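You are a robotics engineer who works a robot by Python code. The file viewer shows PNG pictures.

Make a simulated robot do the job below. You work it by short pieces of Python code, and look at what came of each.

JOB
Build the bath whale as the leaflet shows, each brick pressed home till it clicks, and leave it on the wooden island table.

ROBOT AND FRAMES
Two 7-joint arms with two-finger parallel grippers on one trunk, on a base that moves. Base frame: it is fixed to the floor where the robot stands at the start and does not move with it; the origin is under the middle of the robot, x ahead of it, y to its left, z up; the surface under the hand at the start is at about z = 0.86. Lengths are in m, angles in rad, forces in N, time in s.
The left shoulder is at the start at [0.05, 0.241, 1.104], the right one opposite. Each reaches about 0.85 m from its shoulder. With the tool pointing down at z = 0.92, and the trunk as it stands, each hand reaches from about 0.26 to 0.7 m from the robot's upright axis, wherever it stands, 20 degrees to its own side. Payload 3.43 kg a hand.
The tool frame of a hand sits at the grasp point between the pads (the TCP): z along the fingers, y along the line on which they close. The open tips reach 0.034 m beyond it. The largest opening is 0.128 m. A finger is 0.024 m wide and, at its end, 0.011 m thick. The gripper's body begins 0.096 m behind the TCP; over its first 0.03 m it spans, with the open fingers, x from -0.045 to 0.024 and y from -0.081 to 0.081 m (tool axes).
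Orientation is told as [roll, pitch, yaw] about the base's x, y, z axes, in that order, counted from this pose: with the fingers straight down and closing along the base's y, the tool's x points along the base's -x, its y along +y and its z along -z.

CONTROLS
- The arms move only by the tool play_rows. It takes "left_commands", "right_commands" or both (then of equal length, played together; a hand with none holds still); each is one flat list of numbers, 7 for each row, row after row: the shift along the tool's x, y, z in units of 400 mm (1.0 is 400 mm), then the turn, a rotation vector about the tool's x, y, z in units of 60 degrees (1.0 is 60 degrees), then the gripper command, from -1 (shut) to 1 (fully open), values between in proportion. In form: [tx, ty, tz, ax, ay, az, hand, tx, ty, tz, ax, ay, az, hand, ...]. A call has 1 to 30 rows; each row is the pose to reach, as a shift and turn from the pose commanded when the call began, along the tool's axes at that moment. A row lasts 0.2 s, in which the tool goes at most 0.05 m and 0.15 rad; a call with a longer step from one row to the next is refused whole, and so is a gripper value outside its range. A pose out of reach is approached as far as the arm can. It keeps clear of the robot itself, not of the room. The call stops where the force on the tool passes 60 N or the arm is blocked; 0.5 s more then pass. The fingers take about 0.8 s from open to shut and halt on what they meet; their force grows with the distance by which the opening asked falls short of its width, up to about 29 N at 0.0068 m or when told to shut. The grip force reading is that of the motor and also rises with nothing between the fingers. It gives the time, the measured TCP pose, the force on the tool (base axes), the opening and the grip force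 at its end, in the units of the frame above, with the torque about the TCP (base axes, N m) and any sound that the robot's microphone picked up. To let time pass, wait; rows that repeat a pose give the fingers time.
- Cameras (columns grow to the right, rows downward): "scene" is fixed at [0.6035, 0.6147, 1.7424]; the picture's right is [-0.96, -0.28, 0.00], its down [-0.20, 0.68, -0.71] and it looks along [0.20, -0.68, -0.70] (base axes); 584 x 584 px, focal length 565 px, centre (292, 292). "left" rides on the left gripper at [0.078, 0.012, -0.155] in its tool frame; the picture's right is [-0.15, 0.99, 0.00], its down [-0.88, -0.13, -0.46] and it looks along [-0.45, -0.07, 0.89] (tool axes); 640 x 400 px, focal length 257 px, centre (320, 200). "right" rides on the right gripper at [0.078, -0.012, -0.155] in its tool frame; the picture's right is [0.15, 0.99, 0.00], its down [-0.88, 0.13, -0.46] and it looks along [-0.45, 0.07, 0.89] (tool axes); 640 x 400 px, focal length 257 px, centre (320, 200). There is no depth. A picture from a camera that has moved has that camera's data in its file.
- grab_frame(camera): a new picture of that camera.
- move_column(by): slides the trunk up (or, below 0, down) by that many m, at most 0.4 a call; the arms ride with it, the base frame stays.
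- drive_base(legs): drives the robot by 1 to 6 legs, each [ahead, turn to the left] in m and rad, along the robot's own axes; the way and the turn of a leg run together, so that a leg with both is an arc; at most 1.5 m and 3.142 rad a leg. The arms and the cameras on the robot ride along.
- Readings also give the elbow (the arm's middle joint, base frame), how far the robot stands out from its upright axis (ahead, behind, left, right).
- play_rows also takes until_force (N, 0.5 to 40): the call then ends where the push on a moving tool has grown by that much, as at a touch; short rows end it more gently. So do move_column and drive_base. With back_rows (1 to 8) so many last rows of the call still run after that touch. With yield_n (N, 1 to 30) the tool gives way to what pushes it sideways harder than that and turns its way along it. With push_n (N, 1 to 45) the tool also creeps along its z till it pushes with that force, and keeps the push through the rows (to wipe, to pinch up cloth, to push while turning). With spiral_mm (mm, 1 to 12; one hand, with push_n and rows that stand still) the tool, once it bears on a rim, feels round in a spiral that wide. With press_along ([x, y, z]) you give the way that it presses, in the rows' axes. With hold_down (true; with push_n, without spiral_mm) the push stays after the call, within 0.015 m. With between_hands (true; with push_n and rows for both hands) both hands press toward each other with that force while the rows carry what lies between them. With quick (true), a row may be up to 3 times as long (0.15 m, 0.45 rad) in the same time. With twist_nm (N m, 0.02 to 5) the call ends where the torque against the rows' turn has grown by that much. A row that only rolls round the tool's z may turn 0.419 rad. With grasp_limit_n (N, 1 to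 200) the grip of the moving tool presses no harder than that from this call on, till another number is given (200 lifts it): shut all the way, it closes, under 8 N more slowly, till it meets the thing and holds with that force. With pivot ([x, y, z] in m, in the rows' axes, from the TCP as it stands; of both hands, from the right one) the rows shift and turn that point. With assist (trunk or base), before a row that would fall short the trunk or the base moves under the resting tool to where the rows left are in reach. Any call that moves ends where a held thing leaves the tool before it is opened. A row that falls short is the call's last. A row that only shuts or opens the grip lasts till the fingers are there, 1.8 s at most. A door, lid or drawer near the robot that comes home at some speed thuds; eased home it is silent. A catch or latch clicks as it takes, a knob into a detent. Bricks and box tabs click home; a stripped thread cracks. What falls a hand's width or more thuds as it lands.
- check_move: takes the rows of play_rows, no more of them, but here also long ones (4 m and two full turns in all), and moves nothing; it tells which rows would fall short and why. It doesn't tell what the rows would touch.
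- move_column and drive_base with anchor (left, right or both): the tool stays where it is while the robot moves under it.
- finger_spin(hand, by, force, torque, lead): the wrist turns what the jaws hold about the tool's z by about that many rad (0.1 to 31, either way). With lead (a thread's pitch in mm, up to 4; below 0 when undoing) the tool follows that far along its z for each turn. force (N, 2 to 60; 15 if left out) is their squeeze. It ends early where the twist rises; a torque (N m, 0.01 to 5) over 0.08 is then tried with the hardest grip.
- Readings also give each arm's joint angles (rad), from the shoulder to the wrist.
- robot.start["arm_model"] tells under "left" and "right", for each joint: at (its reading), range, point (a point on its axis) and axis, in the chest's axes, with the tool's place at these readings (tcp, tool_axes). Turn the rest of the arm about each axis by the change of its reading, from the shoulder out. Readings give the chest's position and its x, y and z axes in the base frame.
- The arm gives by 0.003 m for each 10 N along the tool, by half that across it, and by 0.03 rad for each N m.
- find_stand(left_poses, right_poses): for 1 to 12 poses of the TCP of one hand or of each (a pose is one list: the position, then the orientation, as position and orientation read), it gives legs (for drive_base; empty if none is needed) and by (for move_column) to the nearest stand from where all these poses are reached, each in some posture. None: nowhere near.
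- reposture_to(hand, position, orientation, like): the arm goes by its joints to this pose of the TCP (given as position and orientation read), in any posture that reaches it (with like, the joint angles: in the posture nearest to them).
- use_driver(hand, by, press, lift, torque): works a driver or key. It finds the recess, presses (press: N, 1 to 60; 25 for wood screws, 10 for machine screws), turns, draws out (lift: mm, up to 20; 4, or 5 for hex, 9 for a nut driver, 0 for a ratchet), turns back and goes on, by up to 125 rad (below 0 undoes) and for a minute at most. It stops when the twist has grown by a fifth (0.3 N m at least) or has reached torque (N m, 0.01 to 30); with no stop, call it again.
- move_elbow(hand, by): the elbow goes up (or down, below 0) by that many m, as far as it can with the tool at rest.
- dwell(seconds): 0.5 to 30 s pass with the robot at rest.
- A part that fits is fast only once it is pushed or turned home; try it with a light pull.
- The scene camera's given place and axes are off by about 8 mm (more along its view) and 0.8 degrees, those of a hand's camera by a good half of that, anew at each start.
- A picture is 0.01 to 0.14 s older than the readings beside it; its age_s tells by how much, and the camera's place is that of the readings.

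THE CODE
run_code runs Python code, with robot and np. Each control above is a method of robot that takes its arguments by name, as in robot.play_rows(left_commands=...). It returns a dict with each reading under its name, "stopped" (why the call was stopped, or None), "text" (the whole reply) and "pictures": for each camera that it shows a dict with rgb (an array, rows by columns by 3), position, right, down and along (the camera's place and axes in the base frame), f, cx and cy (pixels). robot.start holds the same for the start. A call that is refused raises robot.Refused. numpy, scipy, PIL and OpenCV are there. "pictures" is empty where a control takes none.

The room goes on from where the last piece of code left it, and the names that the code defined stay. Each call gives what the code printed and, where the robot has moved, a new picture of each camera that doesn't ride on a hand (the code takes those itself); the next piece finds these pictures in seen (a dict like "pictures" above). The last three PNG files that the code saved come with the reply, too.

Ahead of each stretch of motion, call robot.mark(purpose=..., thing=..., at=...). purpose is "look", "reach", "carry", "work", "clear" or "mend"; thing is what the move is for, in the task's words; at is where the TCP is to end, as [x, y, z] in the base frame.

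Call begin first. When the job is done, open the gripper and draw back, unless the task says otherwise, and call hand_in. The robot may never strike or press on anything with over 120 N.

Request:
begin()

```text
The code runs in /workdir/runs/start0.
clock: 0.0
left_position: [0.4405, 0.0049, 1.1765]
left_orientation: [0.0, 0.0, 0.0]
left_ft_force: [-0.3, -0.4, 0.0]
left_torque: [0.01, 0.0, -0.02]
left_grip_width: 0.1282
left_gripper_force: 0.0
left_joint angles: [2.155, 0.052, -1.41, 1.023, -1.129, 2.011, -2.023]
left_elbow: [0.3081, 0.2386, 1.2796]
right_position: [0.4413, -0.4127, 1.0701]
right_orientation: [0.0, 0.002, 0.001]
right_ft_force: [0.2, 0.5, 0.3]
right_torque: [0.0, -0.01, -0.03]
right_grip_width: 0.1278
right_gripper_force: 0.0
right_joint angles: [-0.449, 2.222, 0.586, 1.506, 2.145, -1.642, 0.288]
right_elbow: [0.1488, -0.4805, 1.2733]
trunk travel left (down, up): [-0.275, 0.126]
robot x, y, heading: [-0.0003, -0.0024, 0.003]
stands out: [0.486, 0.28, 0.305, 0.551]
chest position: [0.0001, -0.0014, 1.1035]
chest axes: [[1.0, 0.0, 0.0], [0.0, 1.0, 0.0], [0.0, 0.0, 1.0]]
at 0 s; pictures: scene
```

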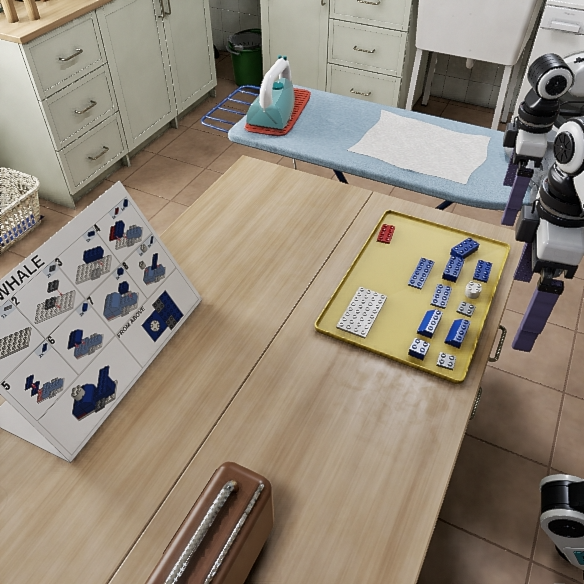

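```python
from PIL import Image
import os
print(robot.start.keys())
print(robot.start["arm_model"])
def save(p,name,scale=1,box=None):
    im=Image.fromarray(p['rgb'] if isinstance(p,dict) else p)
    if box: im=im.crop(box)
    if scale!=1: im=im.resize((int(im.width*scale),int(im.height*scale)),Image.LANCZOS)
    im.save(name)
S=robot.grab_frame(camera='scene')['pictures']['scene']
L=robot.grab_frame(camera='left')['pictures']['left']
R=robot.grab_frame(camera='right')['pictures']['right']
for p in (S,L,R): print({k:v for k,v in p.items() if k!='rgb'})
save(S,'s.png',4,(0,170,220,470))
save(L,'l.png',2)
save(R,'r.png',2)
```

```text
dict_keys(['stopped', 'text', 'clock', 'left_position', 'left_orientation', 'left_ft_force', 'left_torque', 'left_grip_width', 'left_gripper_force', 'left_joint angles', 'left_elbow', 'right_position', 'right_orientation', 'right_ft_force', 'right_torque', 'right_grip_width', 'right_gripper_force', 'right_joint angles', 'right_elbow', 'trunk travel left (down, up)', 'robot x, y, heading', 'stands out', 'chest position', 'chest axes', 'pictures', 'arm_model'])
{'left': {'at': [2.15583, 0.05219, -1.4104, 1.02241, -1.12975, 2.00992, -2.02231], 'range': [[-1.15192, 2.96706], [-0.40143, 2.56563], [-2.56563, 2.56563], [0.03491, 2.51327], [-2.86234, 2.86234], [-2.00713, 2.00713], [-3.00197, 3.00197]], 'point': [[0.05, 0.1767, 0.0], [0.05, 0.2411, 0.0], [0.1274, 0.246, 0.0513], [0.3072, 0.2376, 0.1742], [0.3598, 0.1706, 0.2228], [0.4405, 0.0046, 0.3096], [0.4405, 0.0046, 0.2546]], 'axis': [[0.0, -1.0, 0.0], [-0.5523, 0.0, 0.8337], [-0.8325, -0.0522, -0.5515], [0.5521, -0.1596, -0.8183], [-0.3954, 0.814, -0.4255], [0.8995, 0.437, 0.0], [-0.0002, 0.0003, 1.0]], 'slides': [False, False, False, False, False, False, False], 'tcp': [0.4405, 0.0045, 0.0736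], 'tool_axes': [[-1.0, -0.0008, -0.0002], [-0.0008, 1.0, -0.0003], [0.0002, -0.0003, -1.0]]}, 'right': {'at': [-0.4482, 2.22093, 0.58695, 1.50604, 2.14536, -1.6427, 0.2878], 'range': [[-1.15192, 2.96706], [-0.40143, 2.56563], [-2.56563, 2.56563], [0.03491, 2.51327], [-2.86234, 2.86234], [-2.00713, 2.00713], [-3.00197, 3.00197]], 'point': [[0.05, -0.1768, 0.0], [0.05, -0.2412, 0.0], [0.0744, -0.3152, 0.0507], [0.1501, -0.4812, 0.1699], [0.246, -0.4703, 0.1876], [0.4411, -0.4126, 0.2022], [0.4411, -0.4126, 0.1472]], 'axis': [[0.0, -1.0, 0.0], [-0.9013, 0.0, 0.4333], [0.2623, -0.796, 0.5456], [-0.212, 0.504, 0.8373], [0.9564, 0.283, 0.0718], [0.2838, -0.9589, 0.0], [0.0, 0.0, -1.0]], 'slides': [False, False, False, False, False, False, False], 'tcp': [0.4411, -0.4126, -0.0338], 'tool_axes': [[-1.0, 0.0, 0.0], [0.0, 1.0, 0.0], [0.0, 0.0, -1.0]]}}
{'position': array([0.6035, 0.6147, 1.7424]), 'right': array([-0.96  , -0.2799,  0.    ]), 'down': array([-0.1971,  0.6761, -0.7099]), 'along': array([ 0.1987, -0.6815, -0.7043]), 'f': 565.4, 'cx': 292.0, 'cy': 292.0, 'age_s': 0.086}
{'position': array([0.3636, 0.0152, 1.333 ]), 'right': array([ 1.440e-01,  9.895e-01, -3.000e-04]), 'down': array([ 0.8814, -0.1281,  0.4546]), 'along': array([ 0.4498, -0.0658, -0.8907]), 'f': 257.3, 'cx': 320.0, 'cy': 200.0, 'age_s': 0.03}
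{'position': array([ 0.3631, -0.4255,  1.2249]), 'right': array([-1.468e-01,  9.891e-01, -9.000e-04]), 'down': array([0.8802, 0.131 , 0.4562]), 'along': array([ 0.4514,  0.0662, -0.8898]), 'f': 257.3, 'cx': 320.0, 'cy': 200.0, 'age_s': 0.035}
at 0 s; pictures: s.png, l.png, r.png
```

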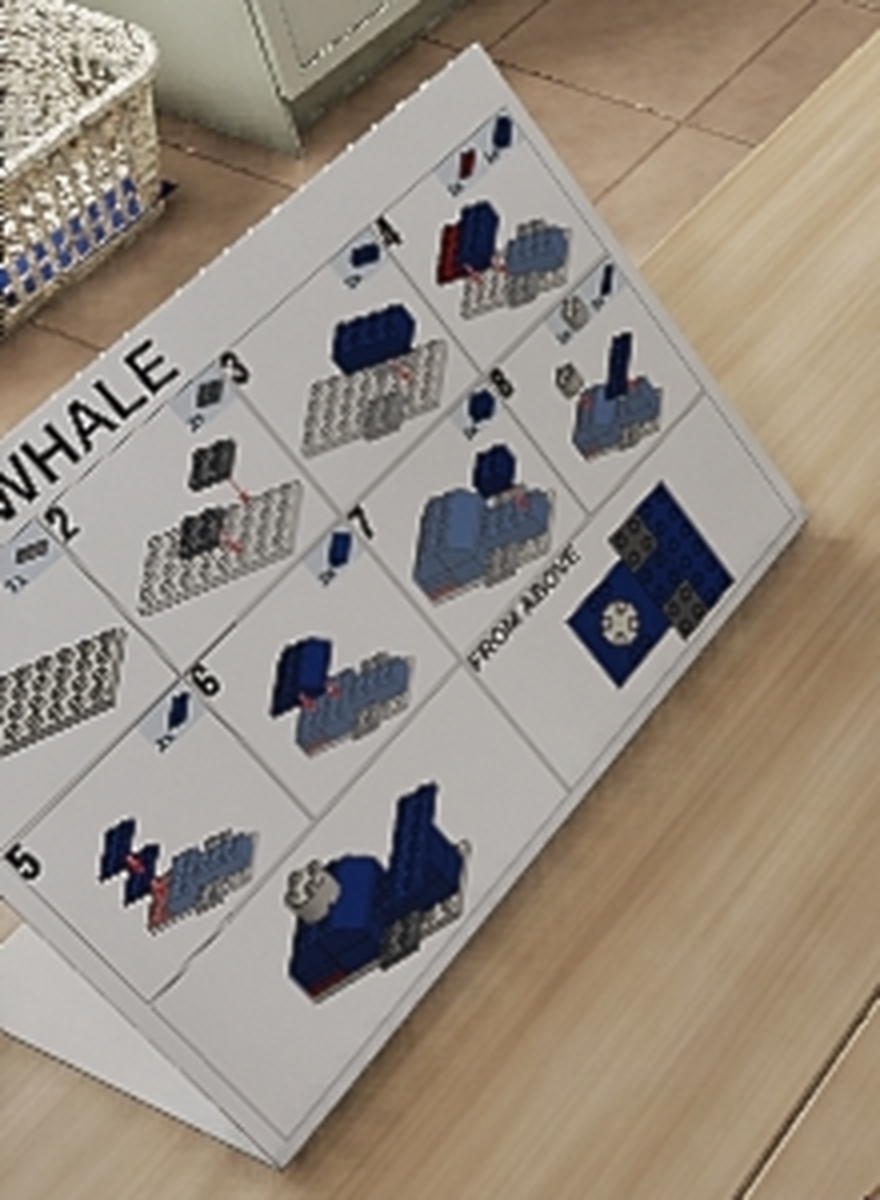

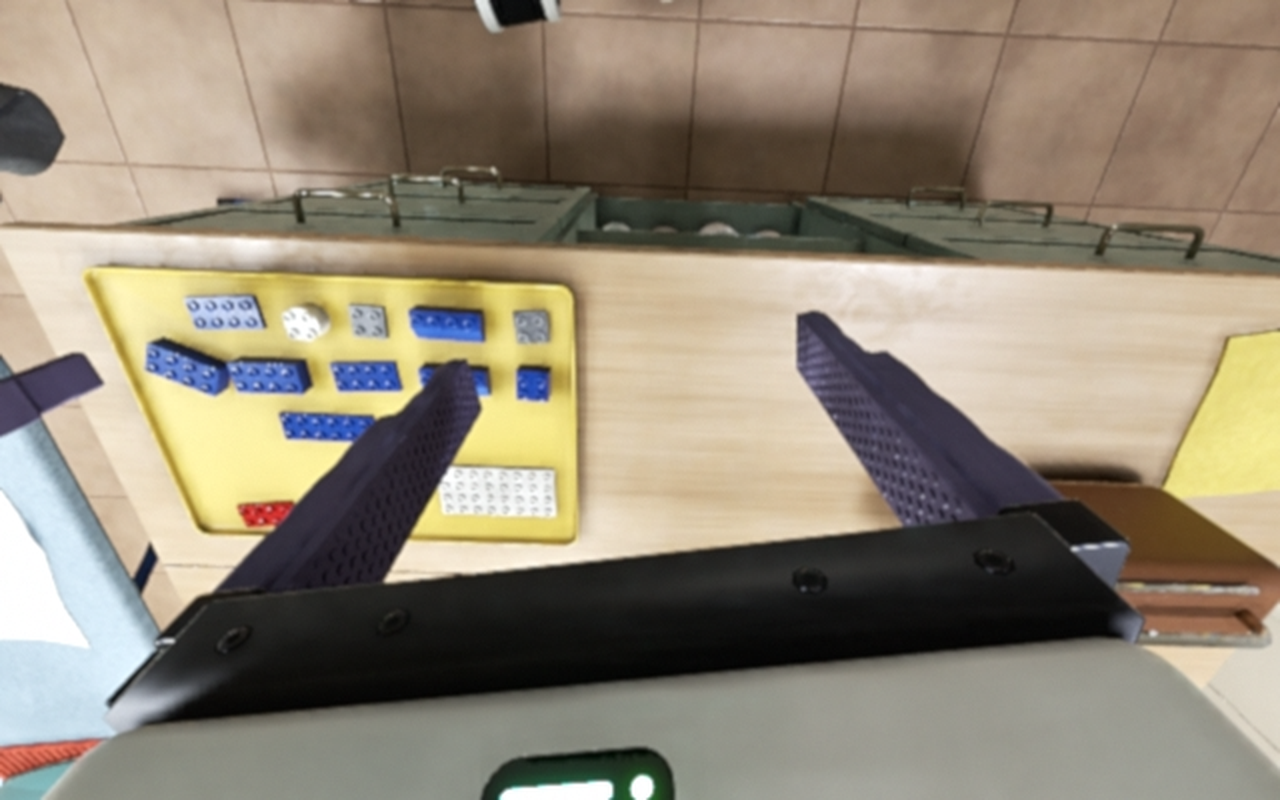

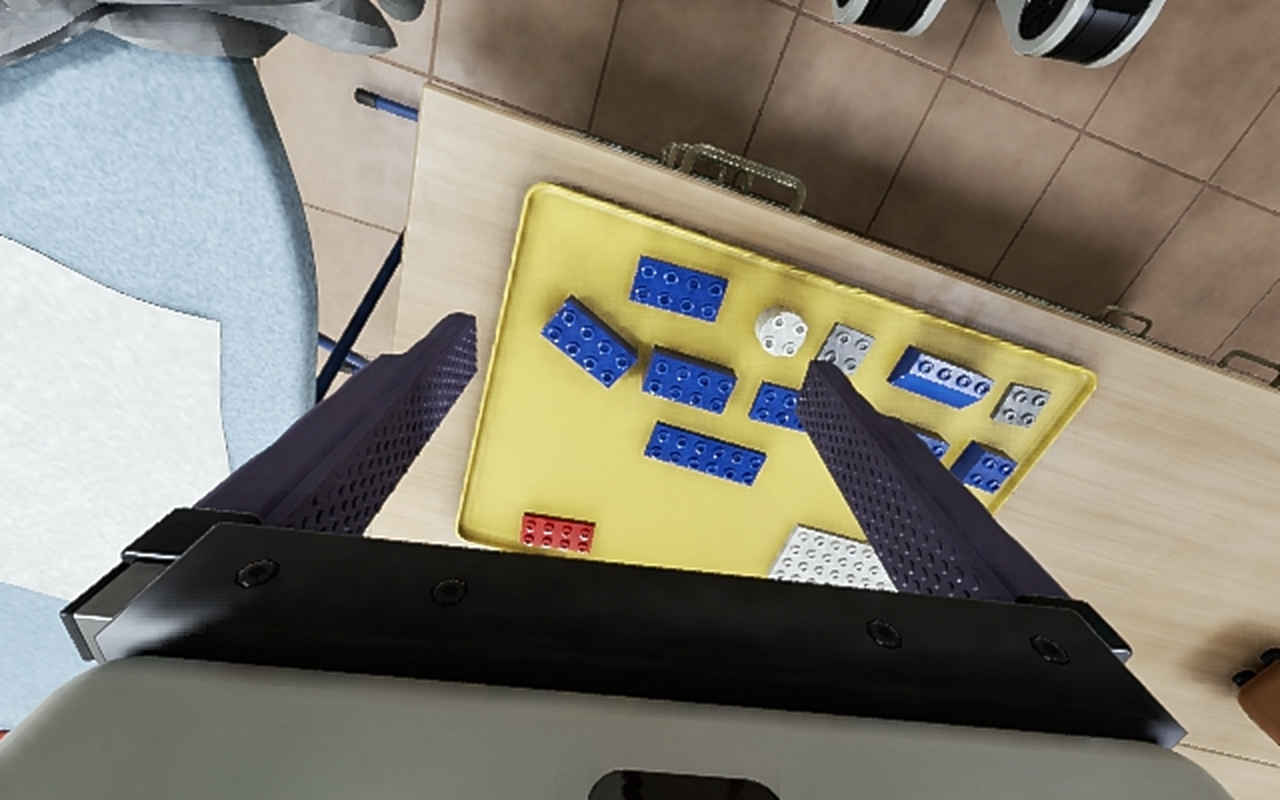

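```python
import cv2
def ray(p,u,v):
    d=np.array(p['along'])+np.array(p['right'])*(u-p['cx'])/p['f']+np.array(p['down'])*(v-p['cy'])/p['f']
    return d/np.linalg.norm(d)
def hit(p,u,v,z):
    d=ray(p,u,v); o=np.array(p['position']); return o+d*(z-o[2])/d[2]
def proj(p,X):
    X=np.asarray(X,float)-np.array(p['position'])
    z=X@np.array(p['along'])
    return np.stack([p['cx']+p['f']*(X@np.array(p['right']))/z,p['cy']+p['f']*(X@np.array(p['down']))/z],-1)
def avg(cam,n=8):
    ps=[robot.grab_frame(camera=cam)['pictures'][cam] for i in range(n)]
    q=dict(ps[-1]); q['rgb']=np.mean([p['rgb'].astype(float) for p in ps],0).round().astype(np.uint8); return q
def ortho(p,x0,x1,y0,y1,z,res=0.0005):
    # picture up = +x, left = +y
    xs=np.arange(x1,x0,-res); ys=np.arange(y1,y0,-res)
    X=np.stack(np.broadcast_arrays(xs[:,None],ys[None,:],z),-1)
    uv=proj(p,X).astype(np.float32)
    return cv2.remap(p['rgb'],uv[...,0]-0.5,uv[...,1]-0.5,cv2.INTER_CUBIC)
S=avg('scene')
for uv in [(71,461),(202,300),(315,327),(463,383),(388,210),(510,247),(242,155),(361,312),(230,465)]:
    print(uv,hit(S,*uv,0.86))
save(ortho(S,0.35,1.2,-0.7,0.4,0.86,0.001),'o.png')
save(S,'s.png',5,(305,200,525,390))
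print(robot.grab_frame(camera='scene')['clock'] if 'clock' in robot.grab_frame(camera='scene') else '')
```

```text
(71, 461) [1.09936707 0.2584576  0.86      ]
(202, 300) [ 1.03426338 -0.16027553  0.86      ]
(315, 327) [ 0.77738309 -0.15305909  0.86      ]
(463, 383) [ 0.47051215 -0.09390489  0.86      ]
(388, 210) [ 0.69783178 -0.59894128  0.86      ]
(510, 247) [ 0.39133432 -0.53390734  0.86      ]
(242, 155) [ 1.15280351 -0.74560401  0.86      ]
(361, 312) [ 0.69371286 -0.22213028  0.86      ]
(230, 465) [0.83682003 0.18960765 0.86      ]
at 0 s; pictures: o.png, s.png
```

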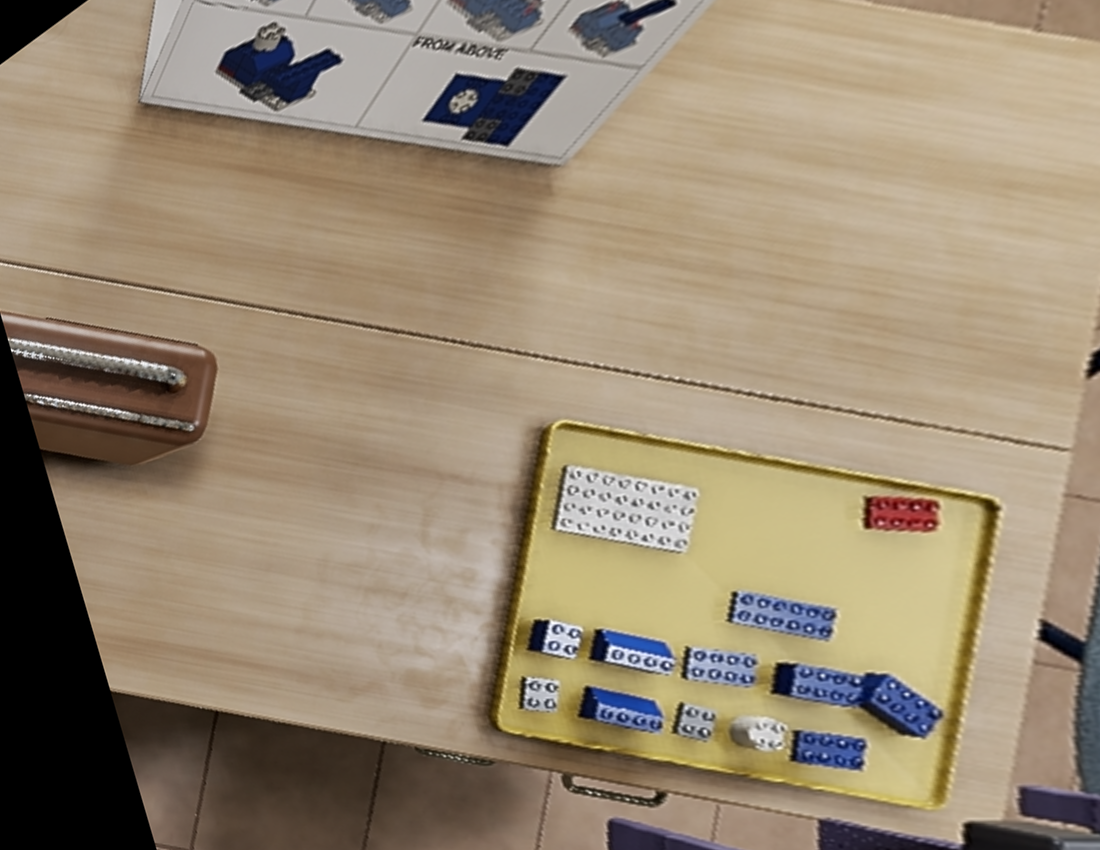

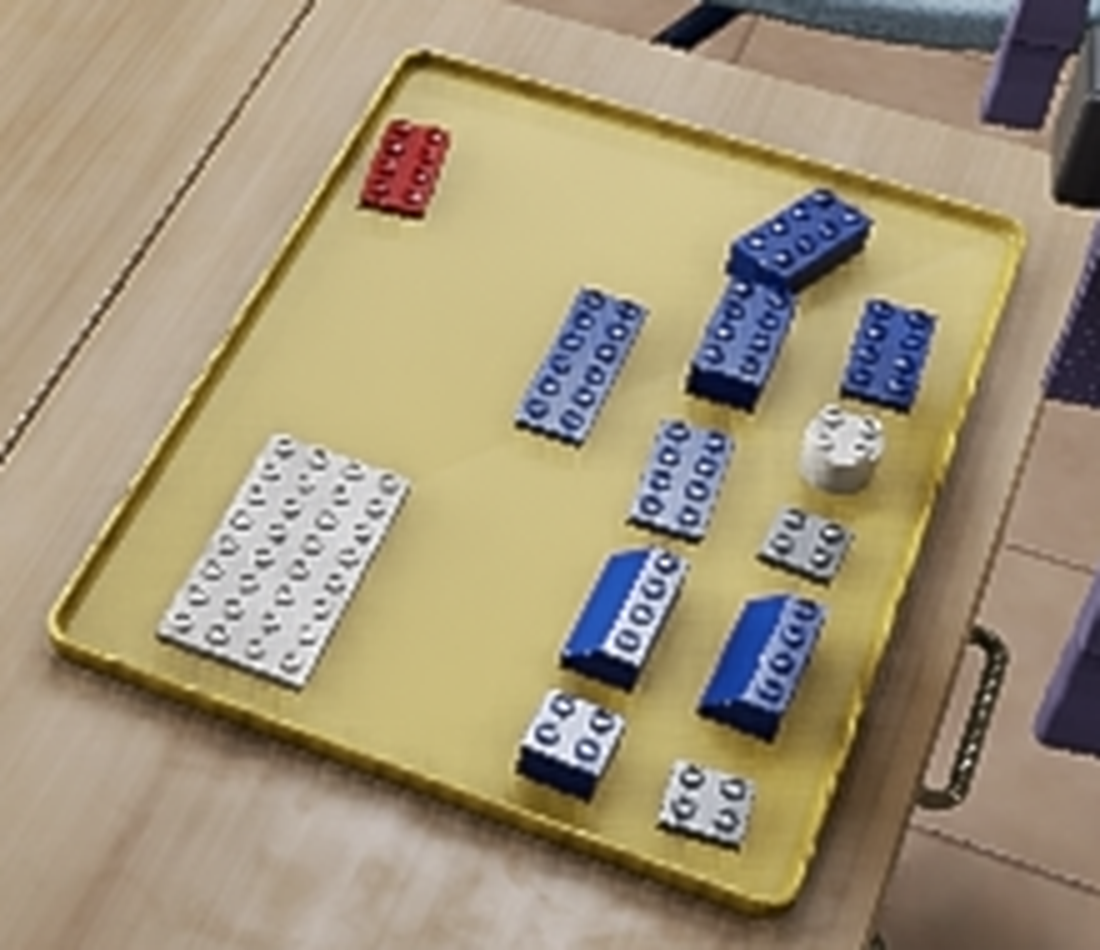

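```python
# leaflet plane: bottom corners on table, top right corner unknown
A=hit(S,71,461,0.86); B=hit(S,202,300,0.86)
ex=(B-A)/np.linalg.norm(B-A)
o=np.array(S['position']); d=ray(S,120,181)
t=((B-o)@ex)/(d@ex); C=o+t*d
print(A,B,C,np.linalg.norm(B-A),np.linalg.norm(C-B))
ey=(C-B)/np.linalg.norm(C-B)
LF=(A,ex,ey)
def leaf(p,u0,u1,v0,v1,res,LF=LF):
    A,ex,ey=LF
    us=np.arange(u0,u1,res); vs=np.arange(v1,v0,-res)
    X=A+us[None,:,None]*ex+vs[:,None,None]*ey
    uv=proj(p,X).astype(np.float32)
    return cv2.remap(p['rgb'],uv[...,0]-0.5,uv[...,1]-0.5,cv2.INTER_LANCZOS4)
def gam(im,g=0.6): return (255*(im/255.)**g).astype(np.uint8)
S=avg('scene',16)
save(gam(leaf(S,-0.01,0.44,-0.01,0.34,0.0003),0.7),'lf.png')
```

```text
[1.09936707 0.2584576  0.86      ] [ 1.03426338 -0.16027553  0.86      ] [ 1.18305989 -0.18341008  1.12398393] 0.42376399447250523 0.3039130255258453
at 0 s; pictures: lf.png
```

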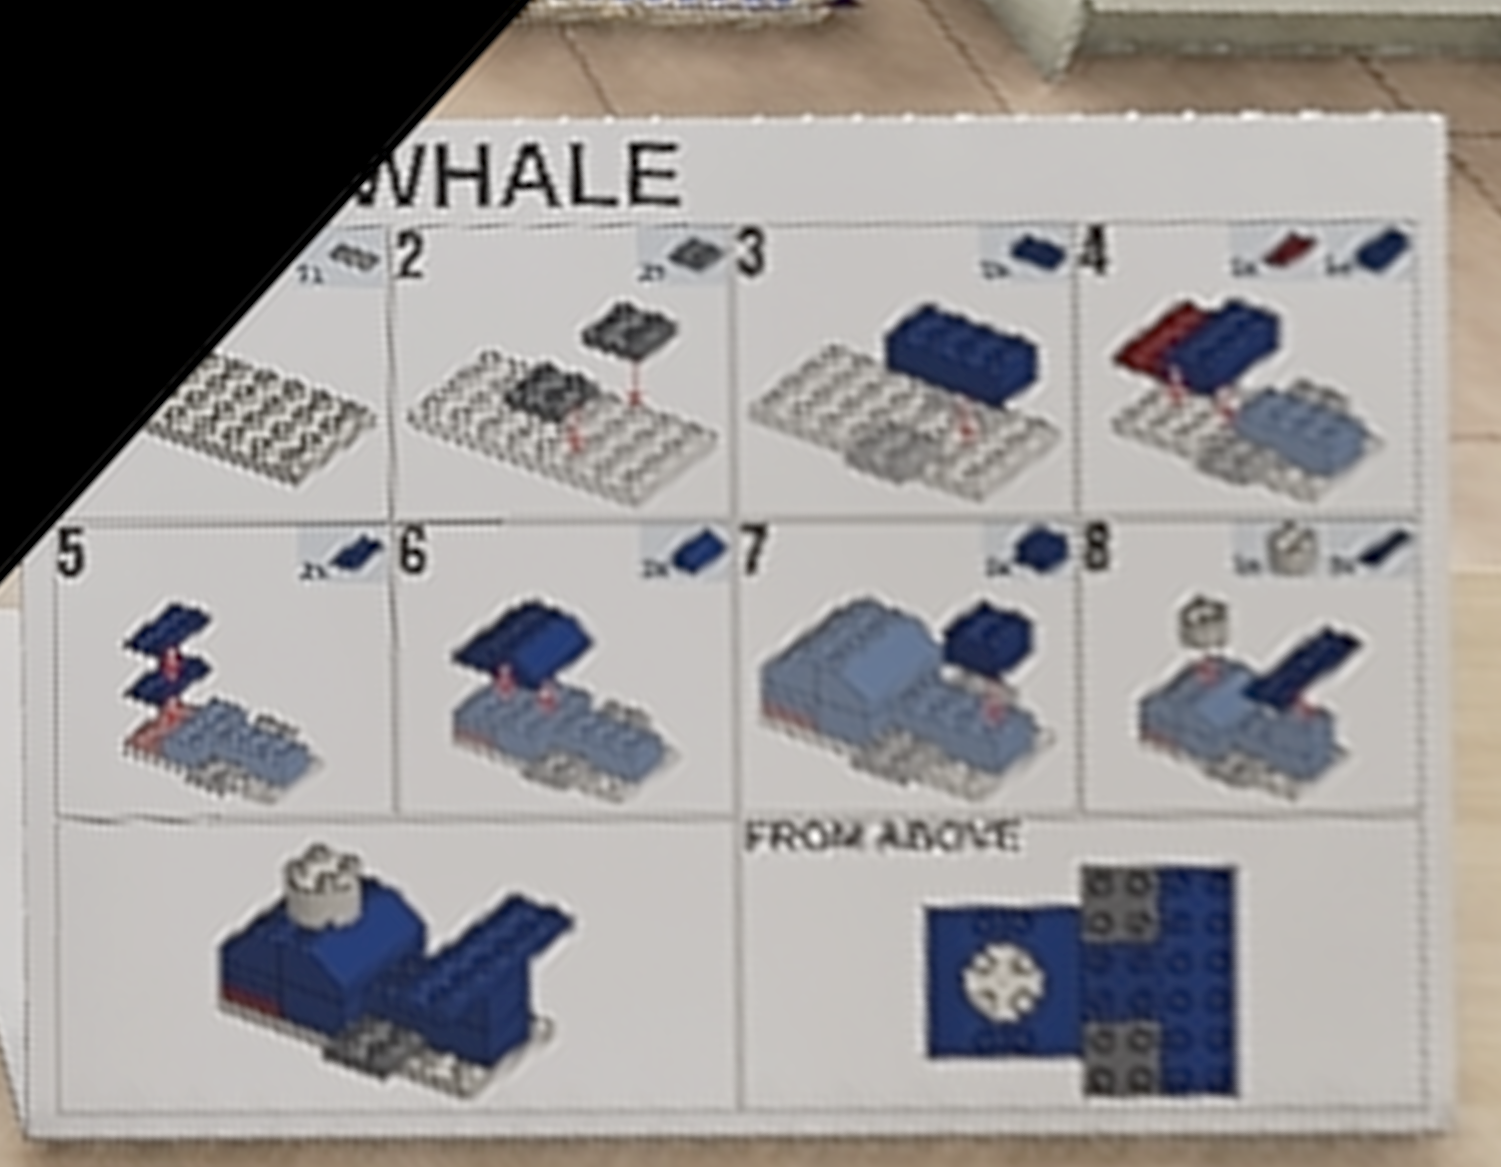

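```python
R0=avg('right',8); L0=avg('left',8); S0=S
st0=robot.start
save(gam(leaf(S,0.03,0.40,0.005,0.10,0.00022),0.55),'lf2.png')
save(gam(leaf(S,0.10,0.42,0.09,0.28,0.0002),0.55),'lf3.png')
save(ortho(R0,0.35,0.8,-0.65,-0.05,0.865,0.0005),'o.png')
for uv in [(258,15),(250,14),(272,10)]:
    print('L wheel',hit(L0,*uv,0.05),hit(L0,*uv,0.15))
for uv in [(450,18),(545,33)]:
    print('R wheel',hit(R0,*uv,0.05),hit(R0,*uv,0.15))
for uv in [(0,112),(300,124),(639,137)]:
    print('edge L',hit(L0,*uv,0.86))
for uv in [(213,41),(400,114),(639,193)]:
    print('edge R',hit(R0,*uv,0.86))
print('cabinet foot',hit(L0,300,98,0),hit(L0,400,102,0))
```

```text
L wheel [ 0.13320575 -0.20834379  0.05      ] [ 0.15116321 -0.19092027  0.15      ]
L wheel [ 0.12522177 -0.23987206  0.05      ] [ 0.14380153 -0.21999116  0.15      ]
L wheel [ 0.12514647 -0.14779865  0.05      ] [ 0.14373209 -0.13509416  0.15      ]
R wheel [0.12542081 0.03293233 0.05      ] [ 0.14565054 -0.0060865   0.15      ]
R wheel [0.11730159 0.41220761 0.05      ] [0.13822239 0.34090728 0.15      ]
edge L [ 0.34969638 -0.55133556  0.86      ]
edge L [ 0.44586566 -0.03319886  0.86      ]
edge L [0.55825839 0.57783975 0.86      ]
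edge R [ 0.35329421 -0.55823314  0.86      ]
edge R [ 0.40214592 -0.31001745  0.86      ]
edge R [0.46225034 0.09516081 0.86      ]
cabinet foot [ 0.47463035 -0.09923323  0.        ] [0.56264212 0.37934852 0.        ]
at 0 s; pictures: lf2.png, lf3.png, o.png
```

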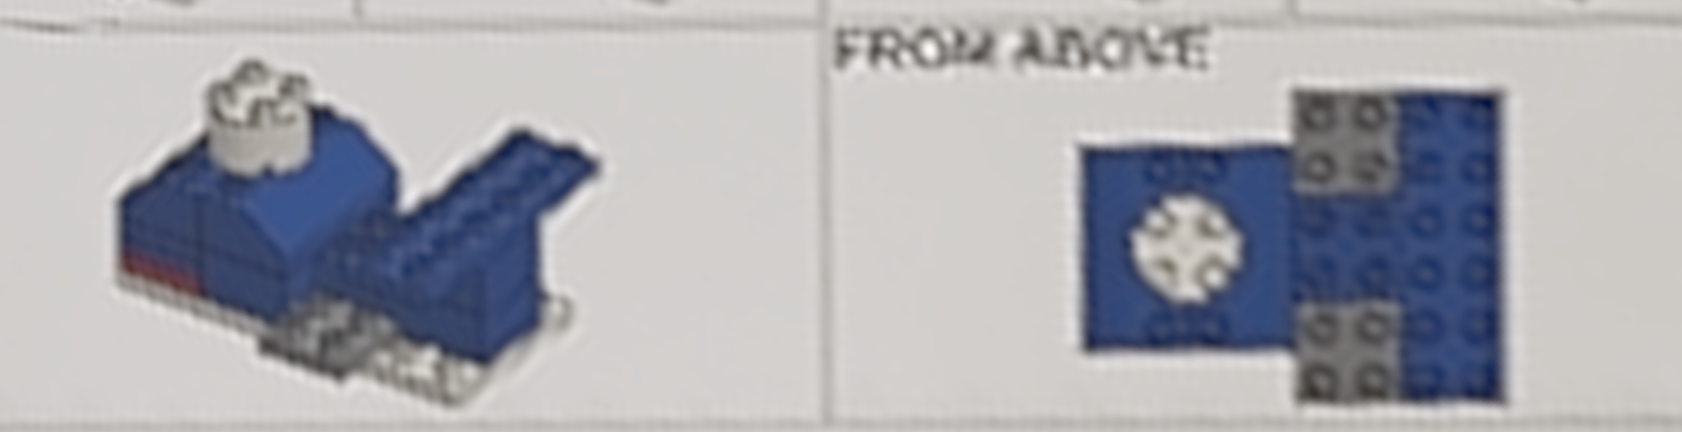

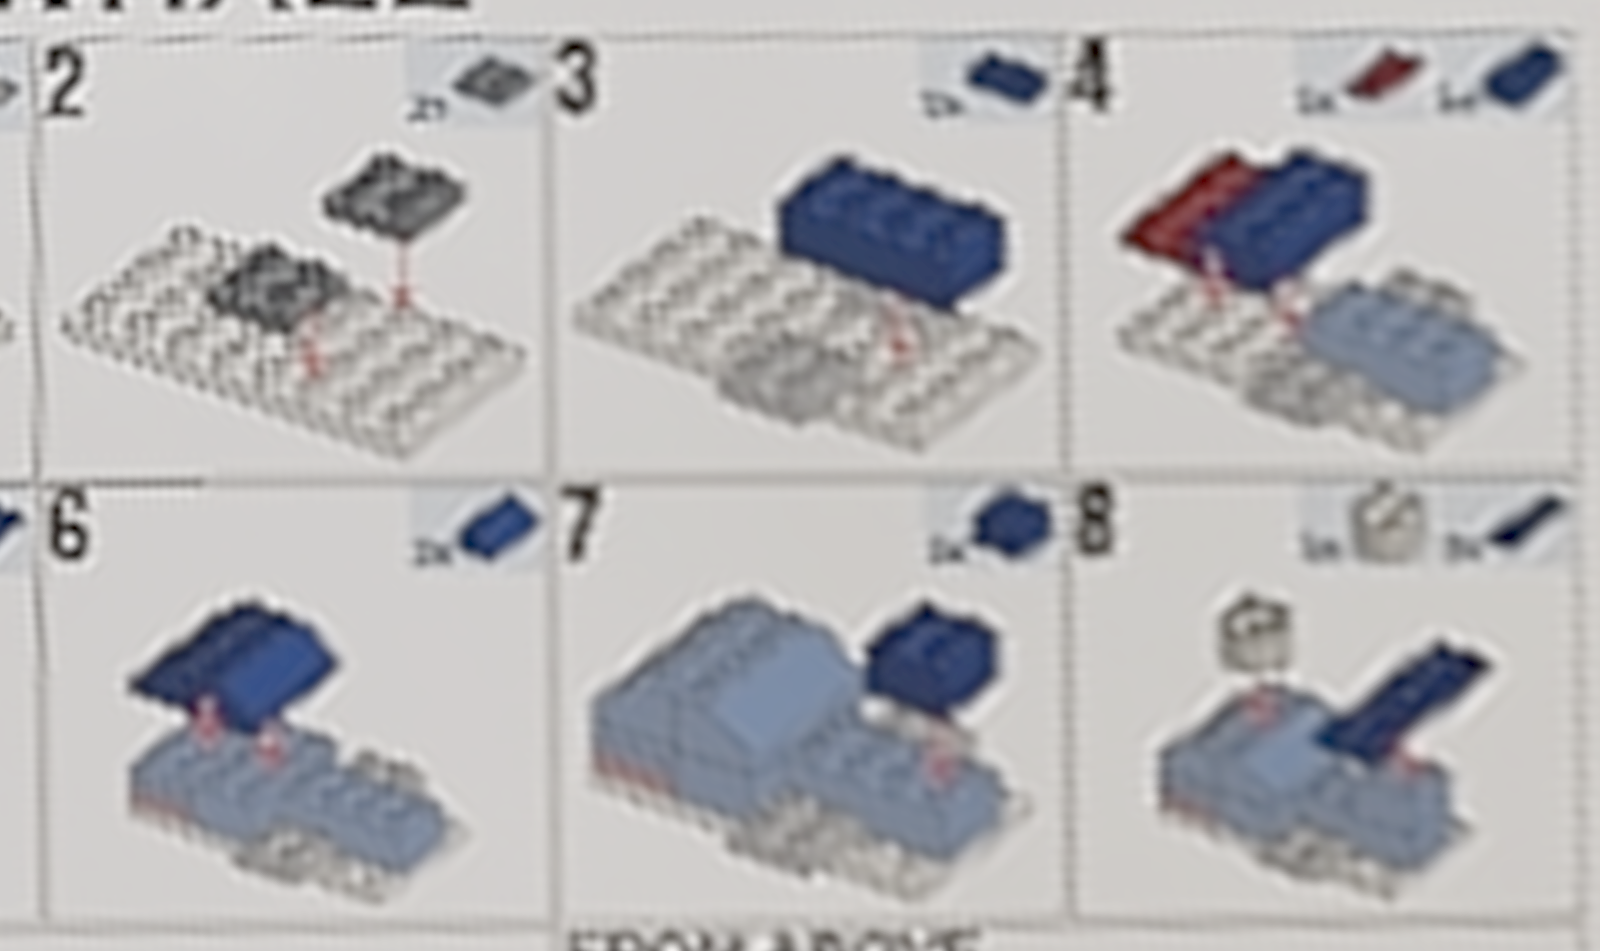

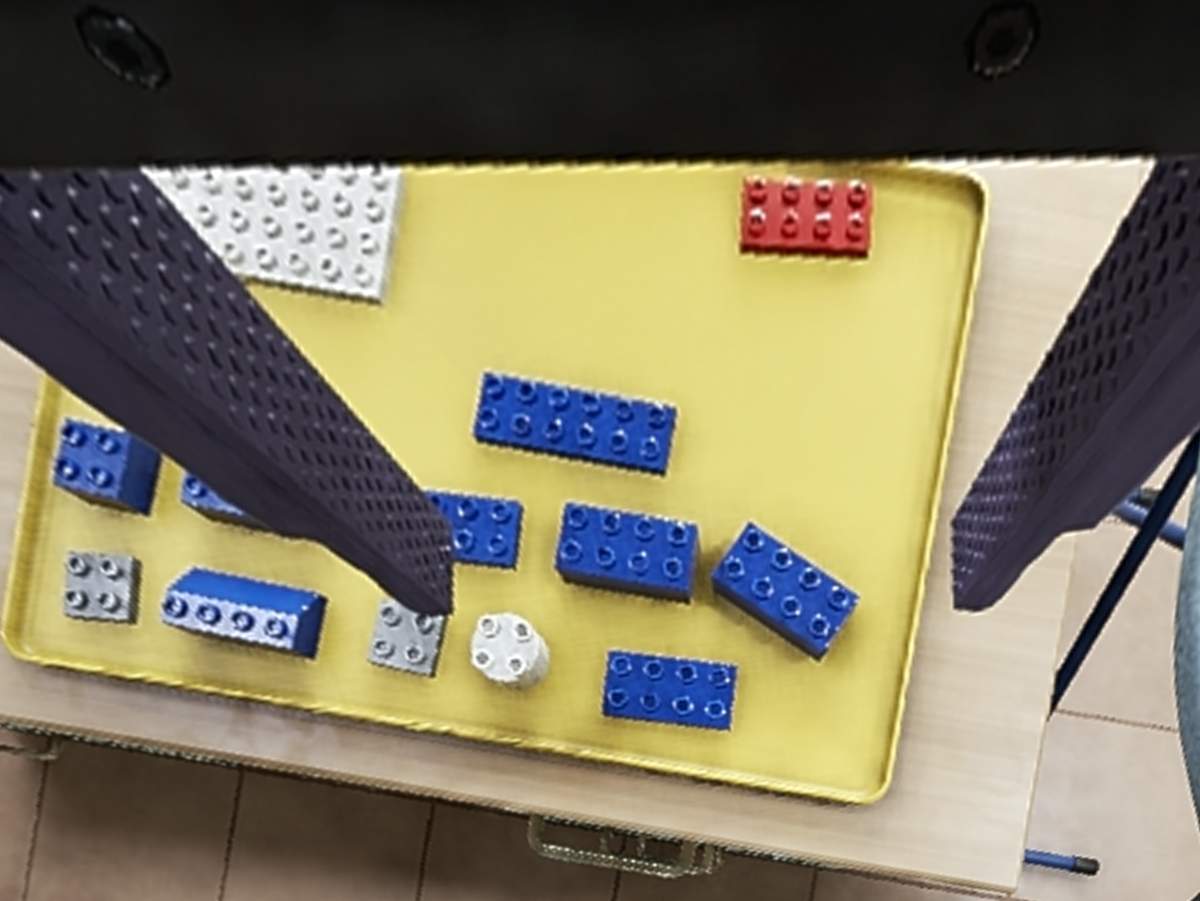

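```python
for i in range(3):
    g=robot.grab_frame(camera='right'); print({k:v for k,v in g.items() if k!='pictures'}); print(g['pictures']['right']['position'],g['pictures']['right']['along'])
print(repr(st0['right_position']),repr(st0['right_orientation']))
d2r=np.pi/180
poses=[[0.68,-0.19,0.895,0,0,82*d2r],[0.69,-0.452,0.895,0,0,-2*d2r],[0.69,-0.452,0.95,0,0,-2*d2r],[0.455,-0.385,0.895,0,0,-5*d2r],[0.50,-0.443,0.90,0,0,55*d2r],
 [0.53,0.03,0.895,0,0,0],[0.63,0.03,0.895,0,0,0],[0.63,0.03,1.0,0,0,0],[0.55,0.03,0.93,0,0,172*d2r],[0.49,-0.18,0.90,0,0,172*d2r]]
r=robot.find_stand(right_poses=poses); print(r)
save(R0,'r.png',4,(150,130,470,300))
save(S0,'s.png',6,(490,120,584,360))
```

```text
{'stopped': None, 'text': 'taken', 'taken': ''}
[ 0.3631 -0.4255  1.2249] [ 0.4514  0.0662 -0.8898]
{'stopped': None, 'text': 'taken', 'taken': ''}
[ 0.3631 -0.4255  1.2249] [ 0.4514  0.0662 -0.8898]
{'stopped': None, 'text': 'taken', 'taken': ''}
[ 0.3631 -0.4255  1.2249] [ 0.4514  0.0662 -0.8898]
[0.4413, -0.4127, 1.0701] [0.0, 0.002, 0.001]
{'stopped': None, 'text': 'legs: [[0.0, -0.785], [0.1061, 0.0], [0.0, 1.309]]\nby: 0.0', 'legs': [[0.0, -0.785], [0.1061, 0.0], [0.0, 1.309]], 'by': 0.0, 'pictures': {}}
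at 0 s; pictures: scene, r.png, s.png
```

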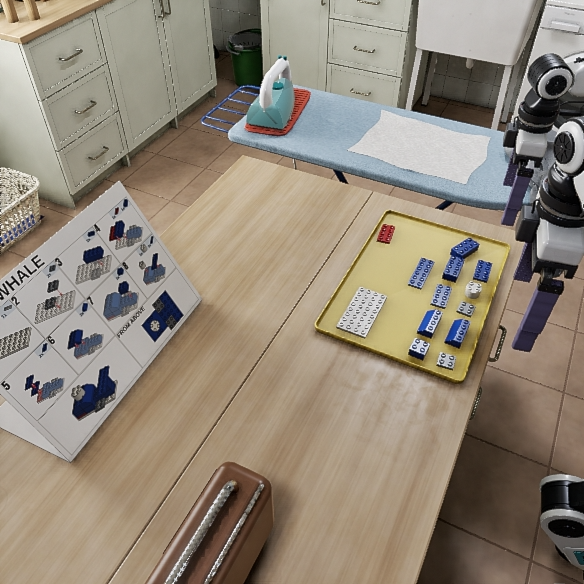

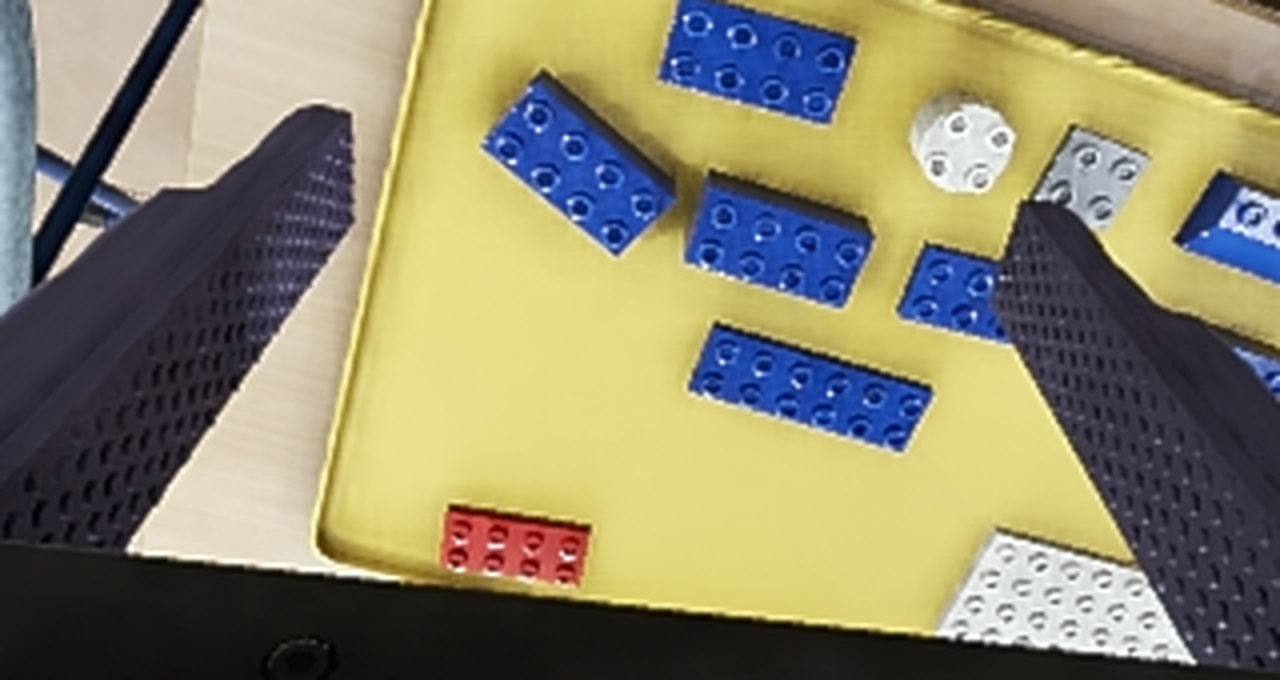

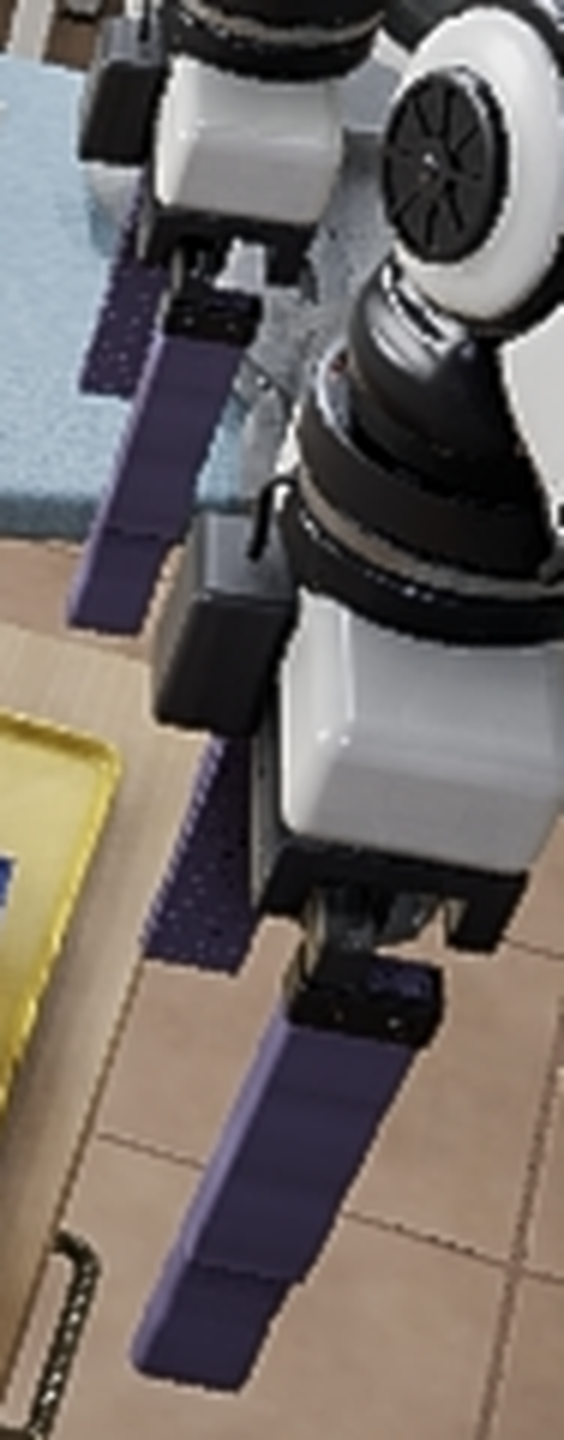

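```python
from scipy.spatial.transform import Rotation as Rot
np.set_printoptions(precision=4,suppress=True,linewidth=160)
robot.mark(purpose='reach',thing='white base plate on the tray',at=[0.60,-0.335,1.07])
r=robot.drive_base(legs=[[0.10,0.15]]); print(r['text']); last=r
R1=avg('right',6); L1=avg('left',4); st1=r
save(R1,'r.png',2); save(L1,'l.png',1.5)
```

```text
clock: 1.6
left_position: [0.5342, 0.0777, 1.1773]
left_orientation: [0.0, 0.001, 0.149]
left_ft_force: [0.4, 0.4, -0.2]
left_torque: [-0.02, 0.0, 0.02]
left_grip_width: 0.1282
left_gripper_force: 0.1
left_joint angles: [2.155, 0.054, -1.41, 1.025, -1.129, 2.011, -2.021]
left_elbow: [0.3689, 0.2893, 1.2764]
right_position: [0.5954, -0.3351, 1.0712]
right_orientation: [0.0, 0.002, 0.149]
right_ft_force: [0.8, 1.1, 1.5]
right_torque: [0.0, 0.03, 0.02]
right_grip_width: 0.1278
right_gripper_force: 0.1
right_joint angles: [-0.449, 2.222, 0.588, 1.506, 2.145, -1.642, 0.288]
right_elbow: [0.3211, -0.4456, 1.273]
trunk travel left (down, up): [-0.275, 0.126]
robot x, y, heading: [0.0988, 0.0094, 0.149]
stands out: [0.486, 0.28, 0.305, 0.55]
chest position: [0.0999, 0.006, 1.1031]
chest axes: [[0.989, 0.1476, 0.0004], [-0.1476, 0.989, 0.0], [-0.0004, 0.0, 1.0]]
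at 2 s; pictures: scene, r.png, l.png
```

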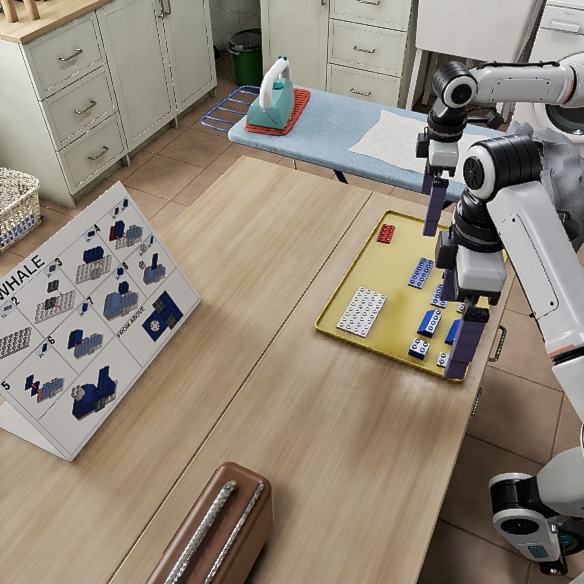

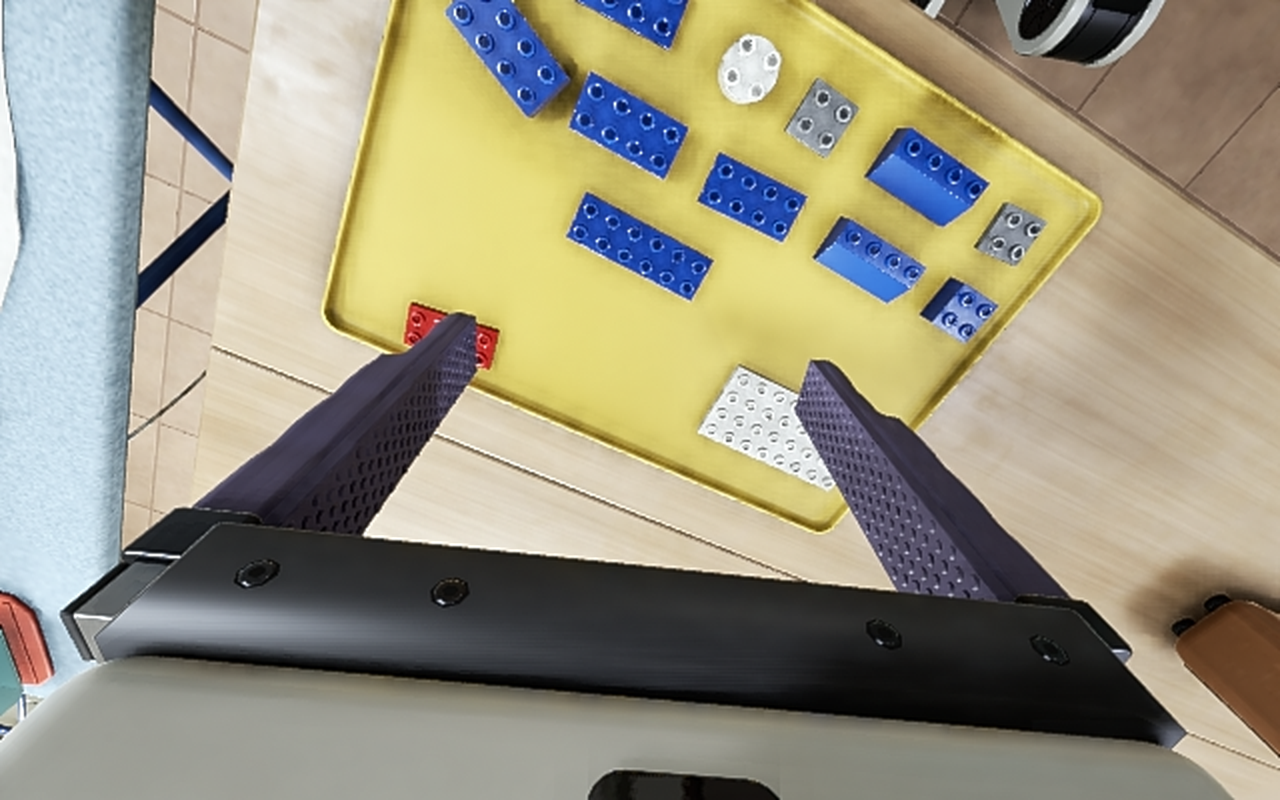

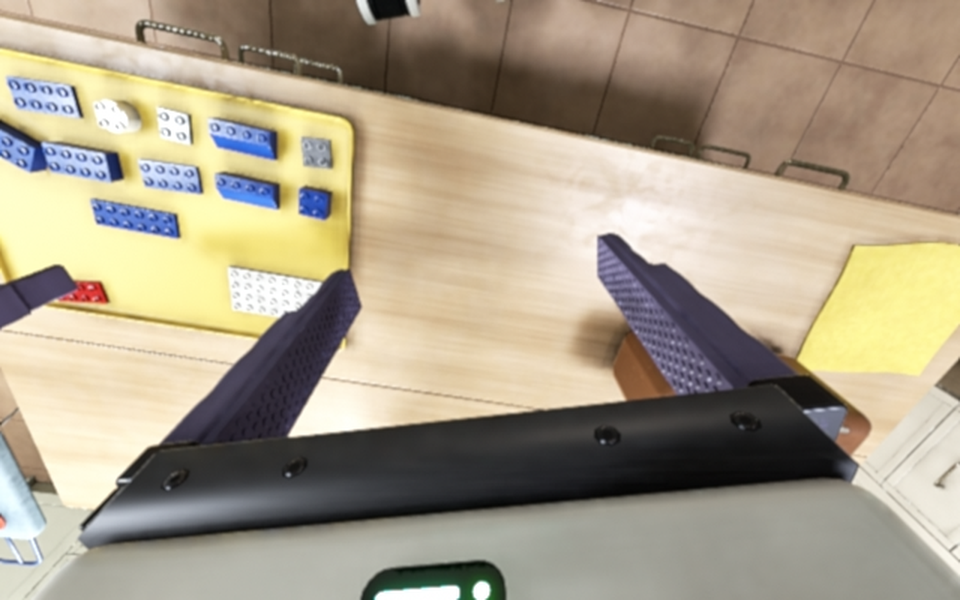

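```python
save(gam(R1['rgb'],0.7),'r.png',6,(270,0,530,190))
save(ortho(R1,0.40,0.76,-0.52,-0.06,0.869,0.0003),'o.png')
print({k:v for k,v in R1.items() if k!='rgb'})
```

```text
{'position': array([ 0.5207, -0.3589,  1.2241]), 'right': array([-0.291 ,  0.9567,  0.0004]), 'down': array([0.8514, 0.2587, 0.4562]), 'along': array([ 0.4364,  0.1331, -0.8899]), 'f': 257.3, 'cx': 320.0, 'cy': 200.0, 'age_s': 0.035}
at 2 s; pictures: r.png, o.png
```

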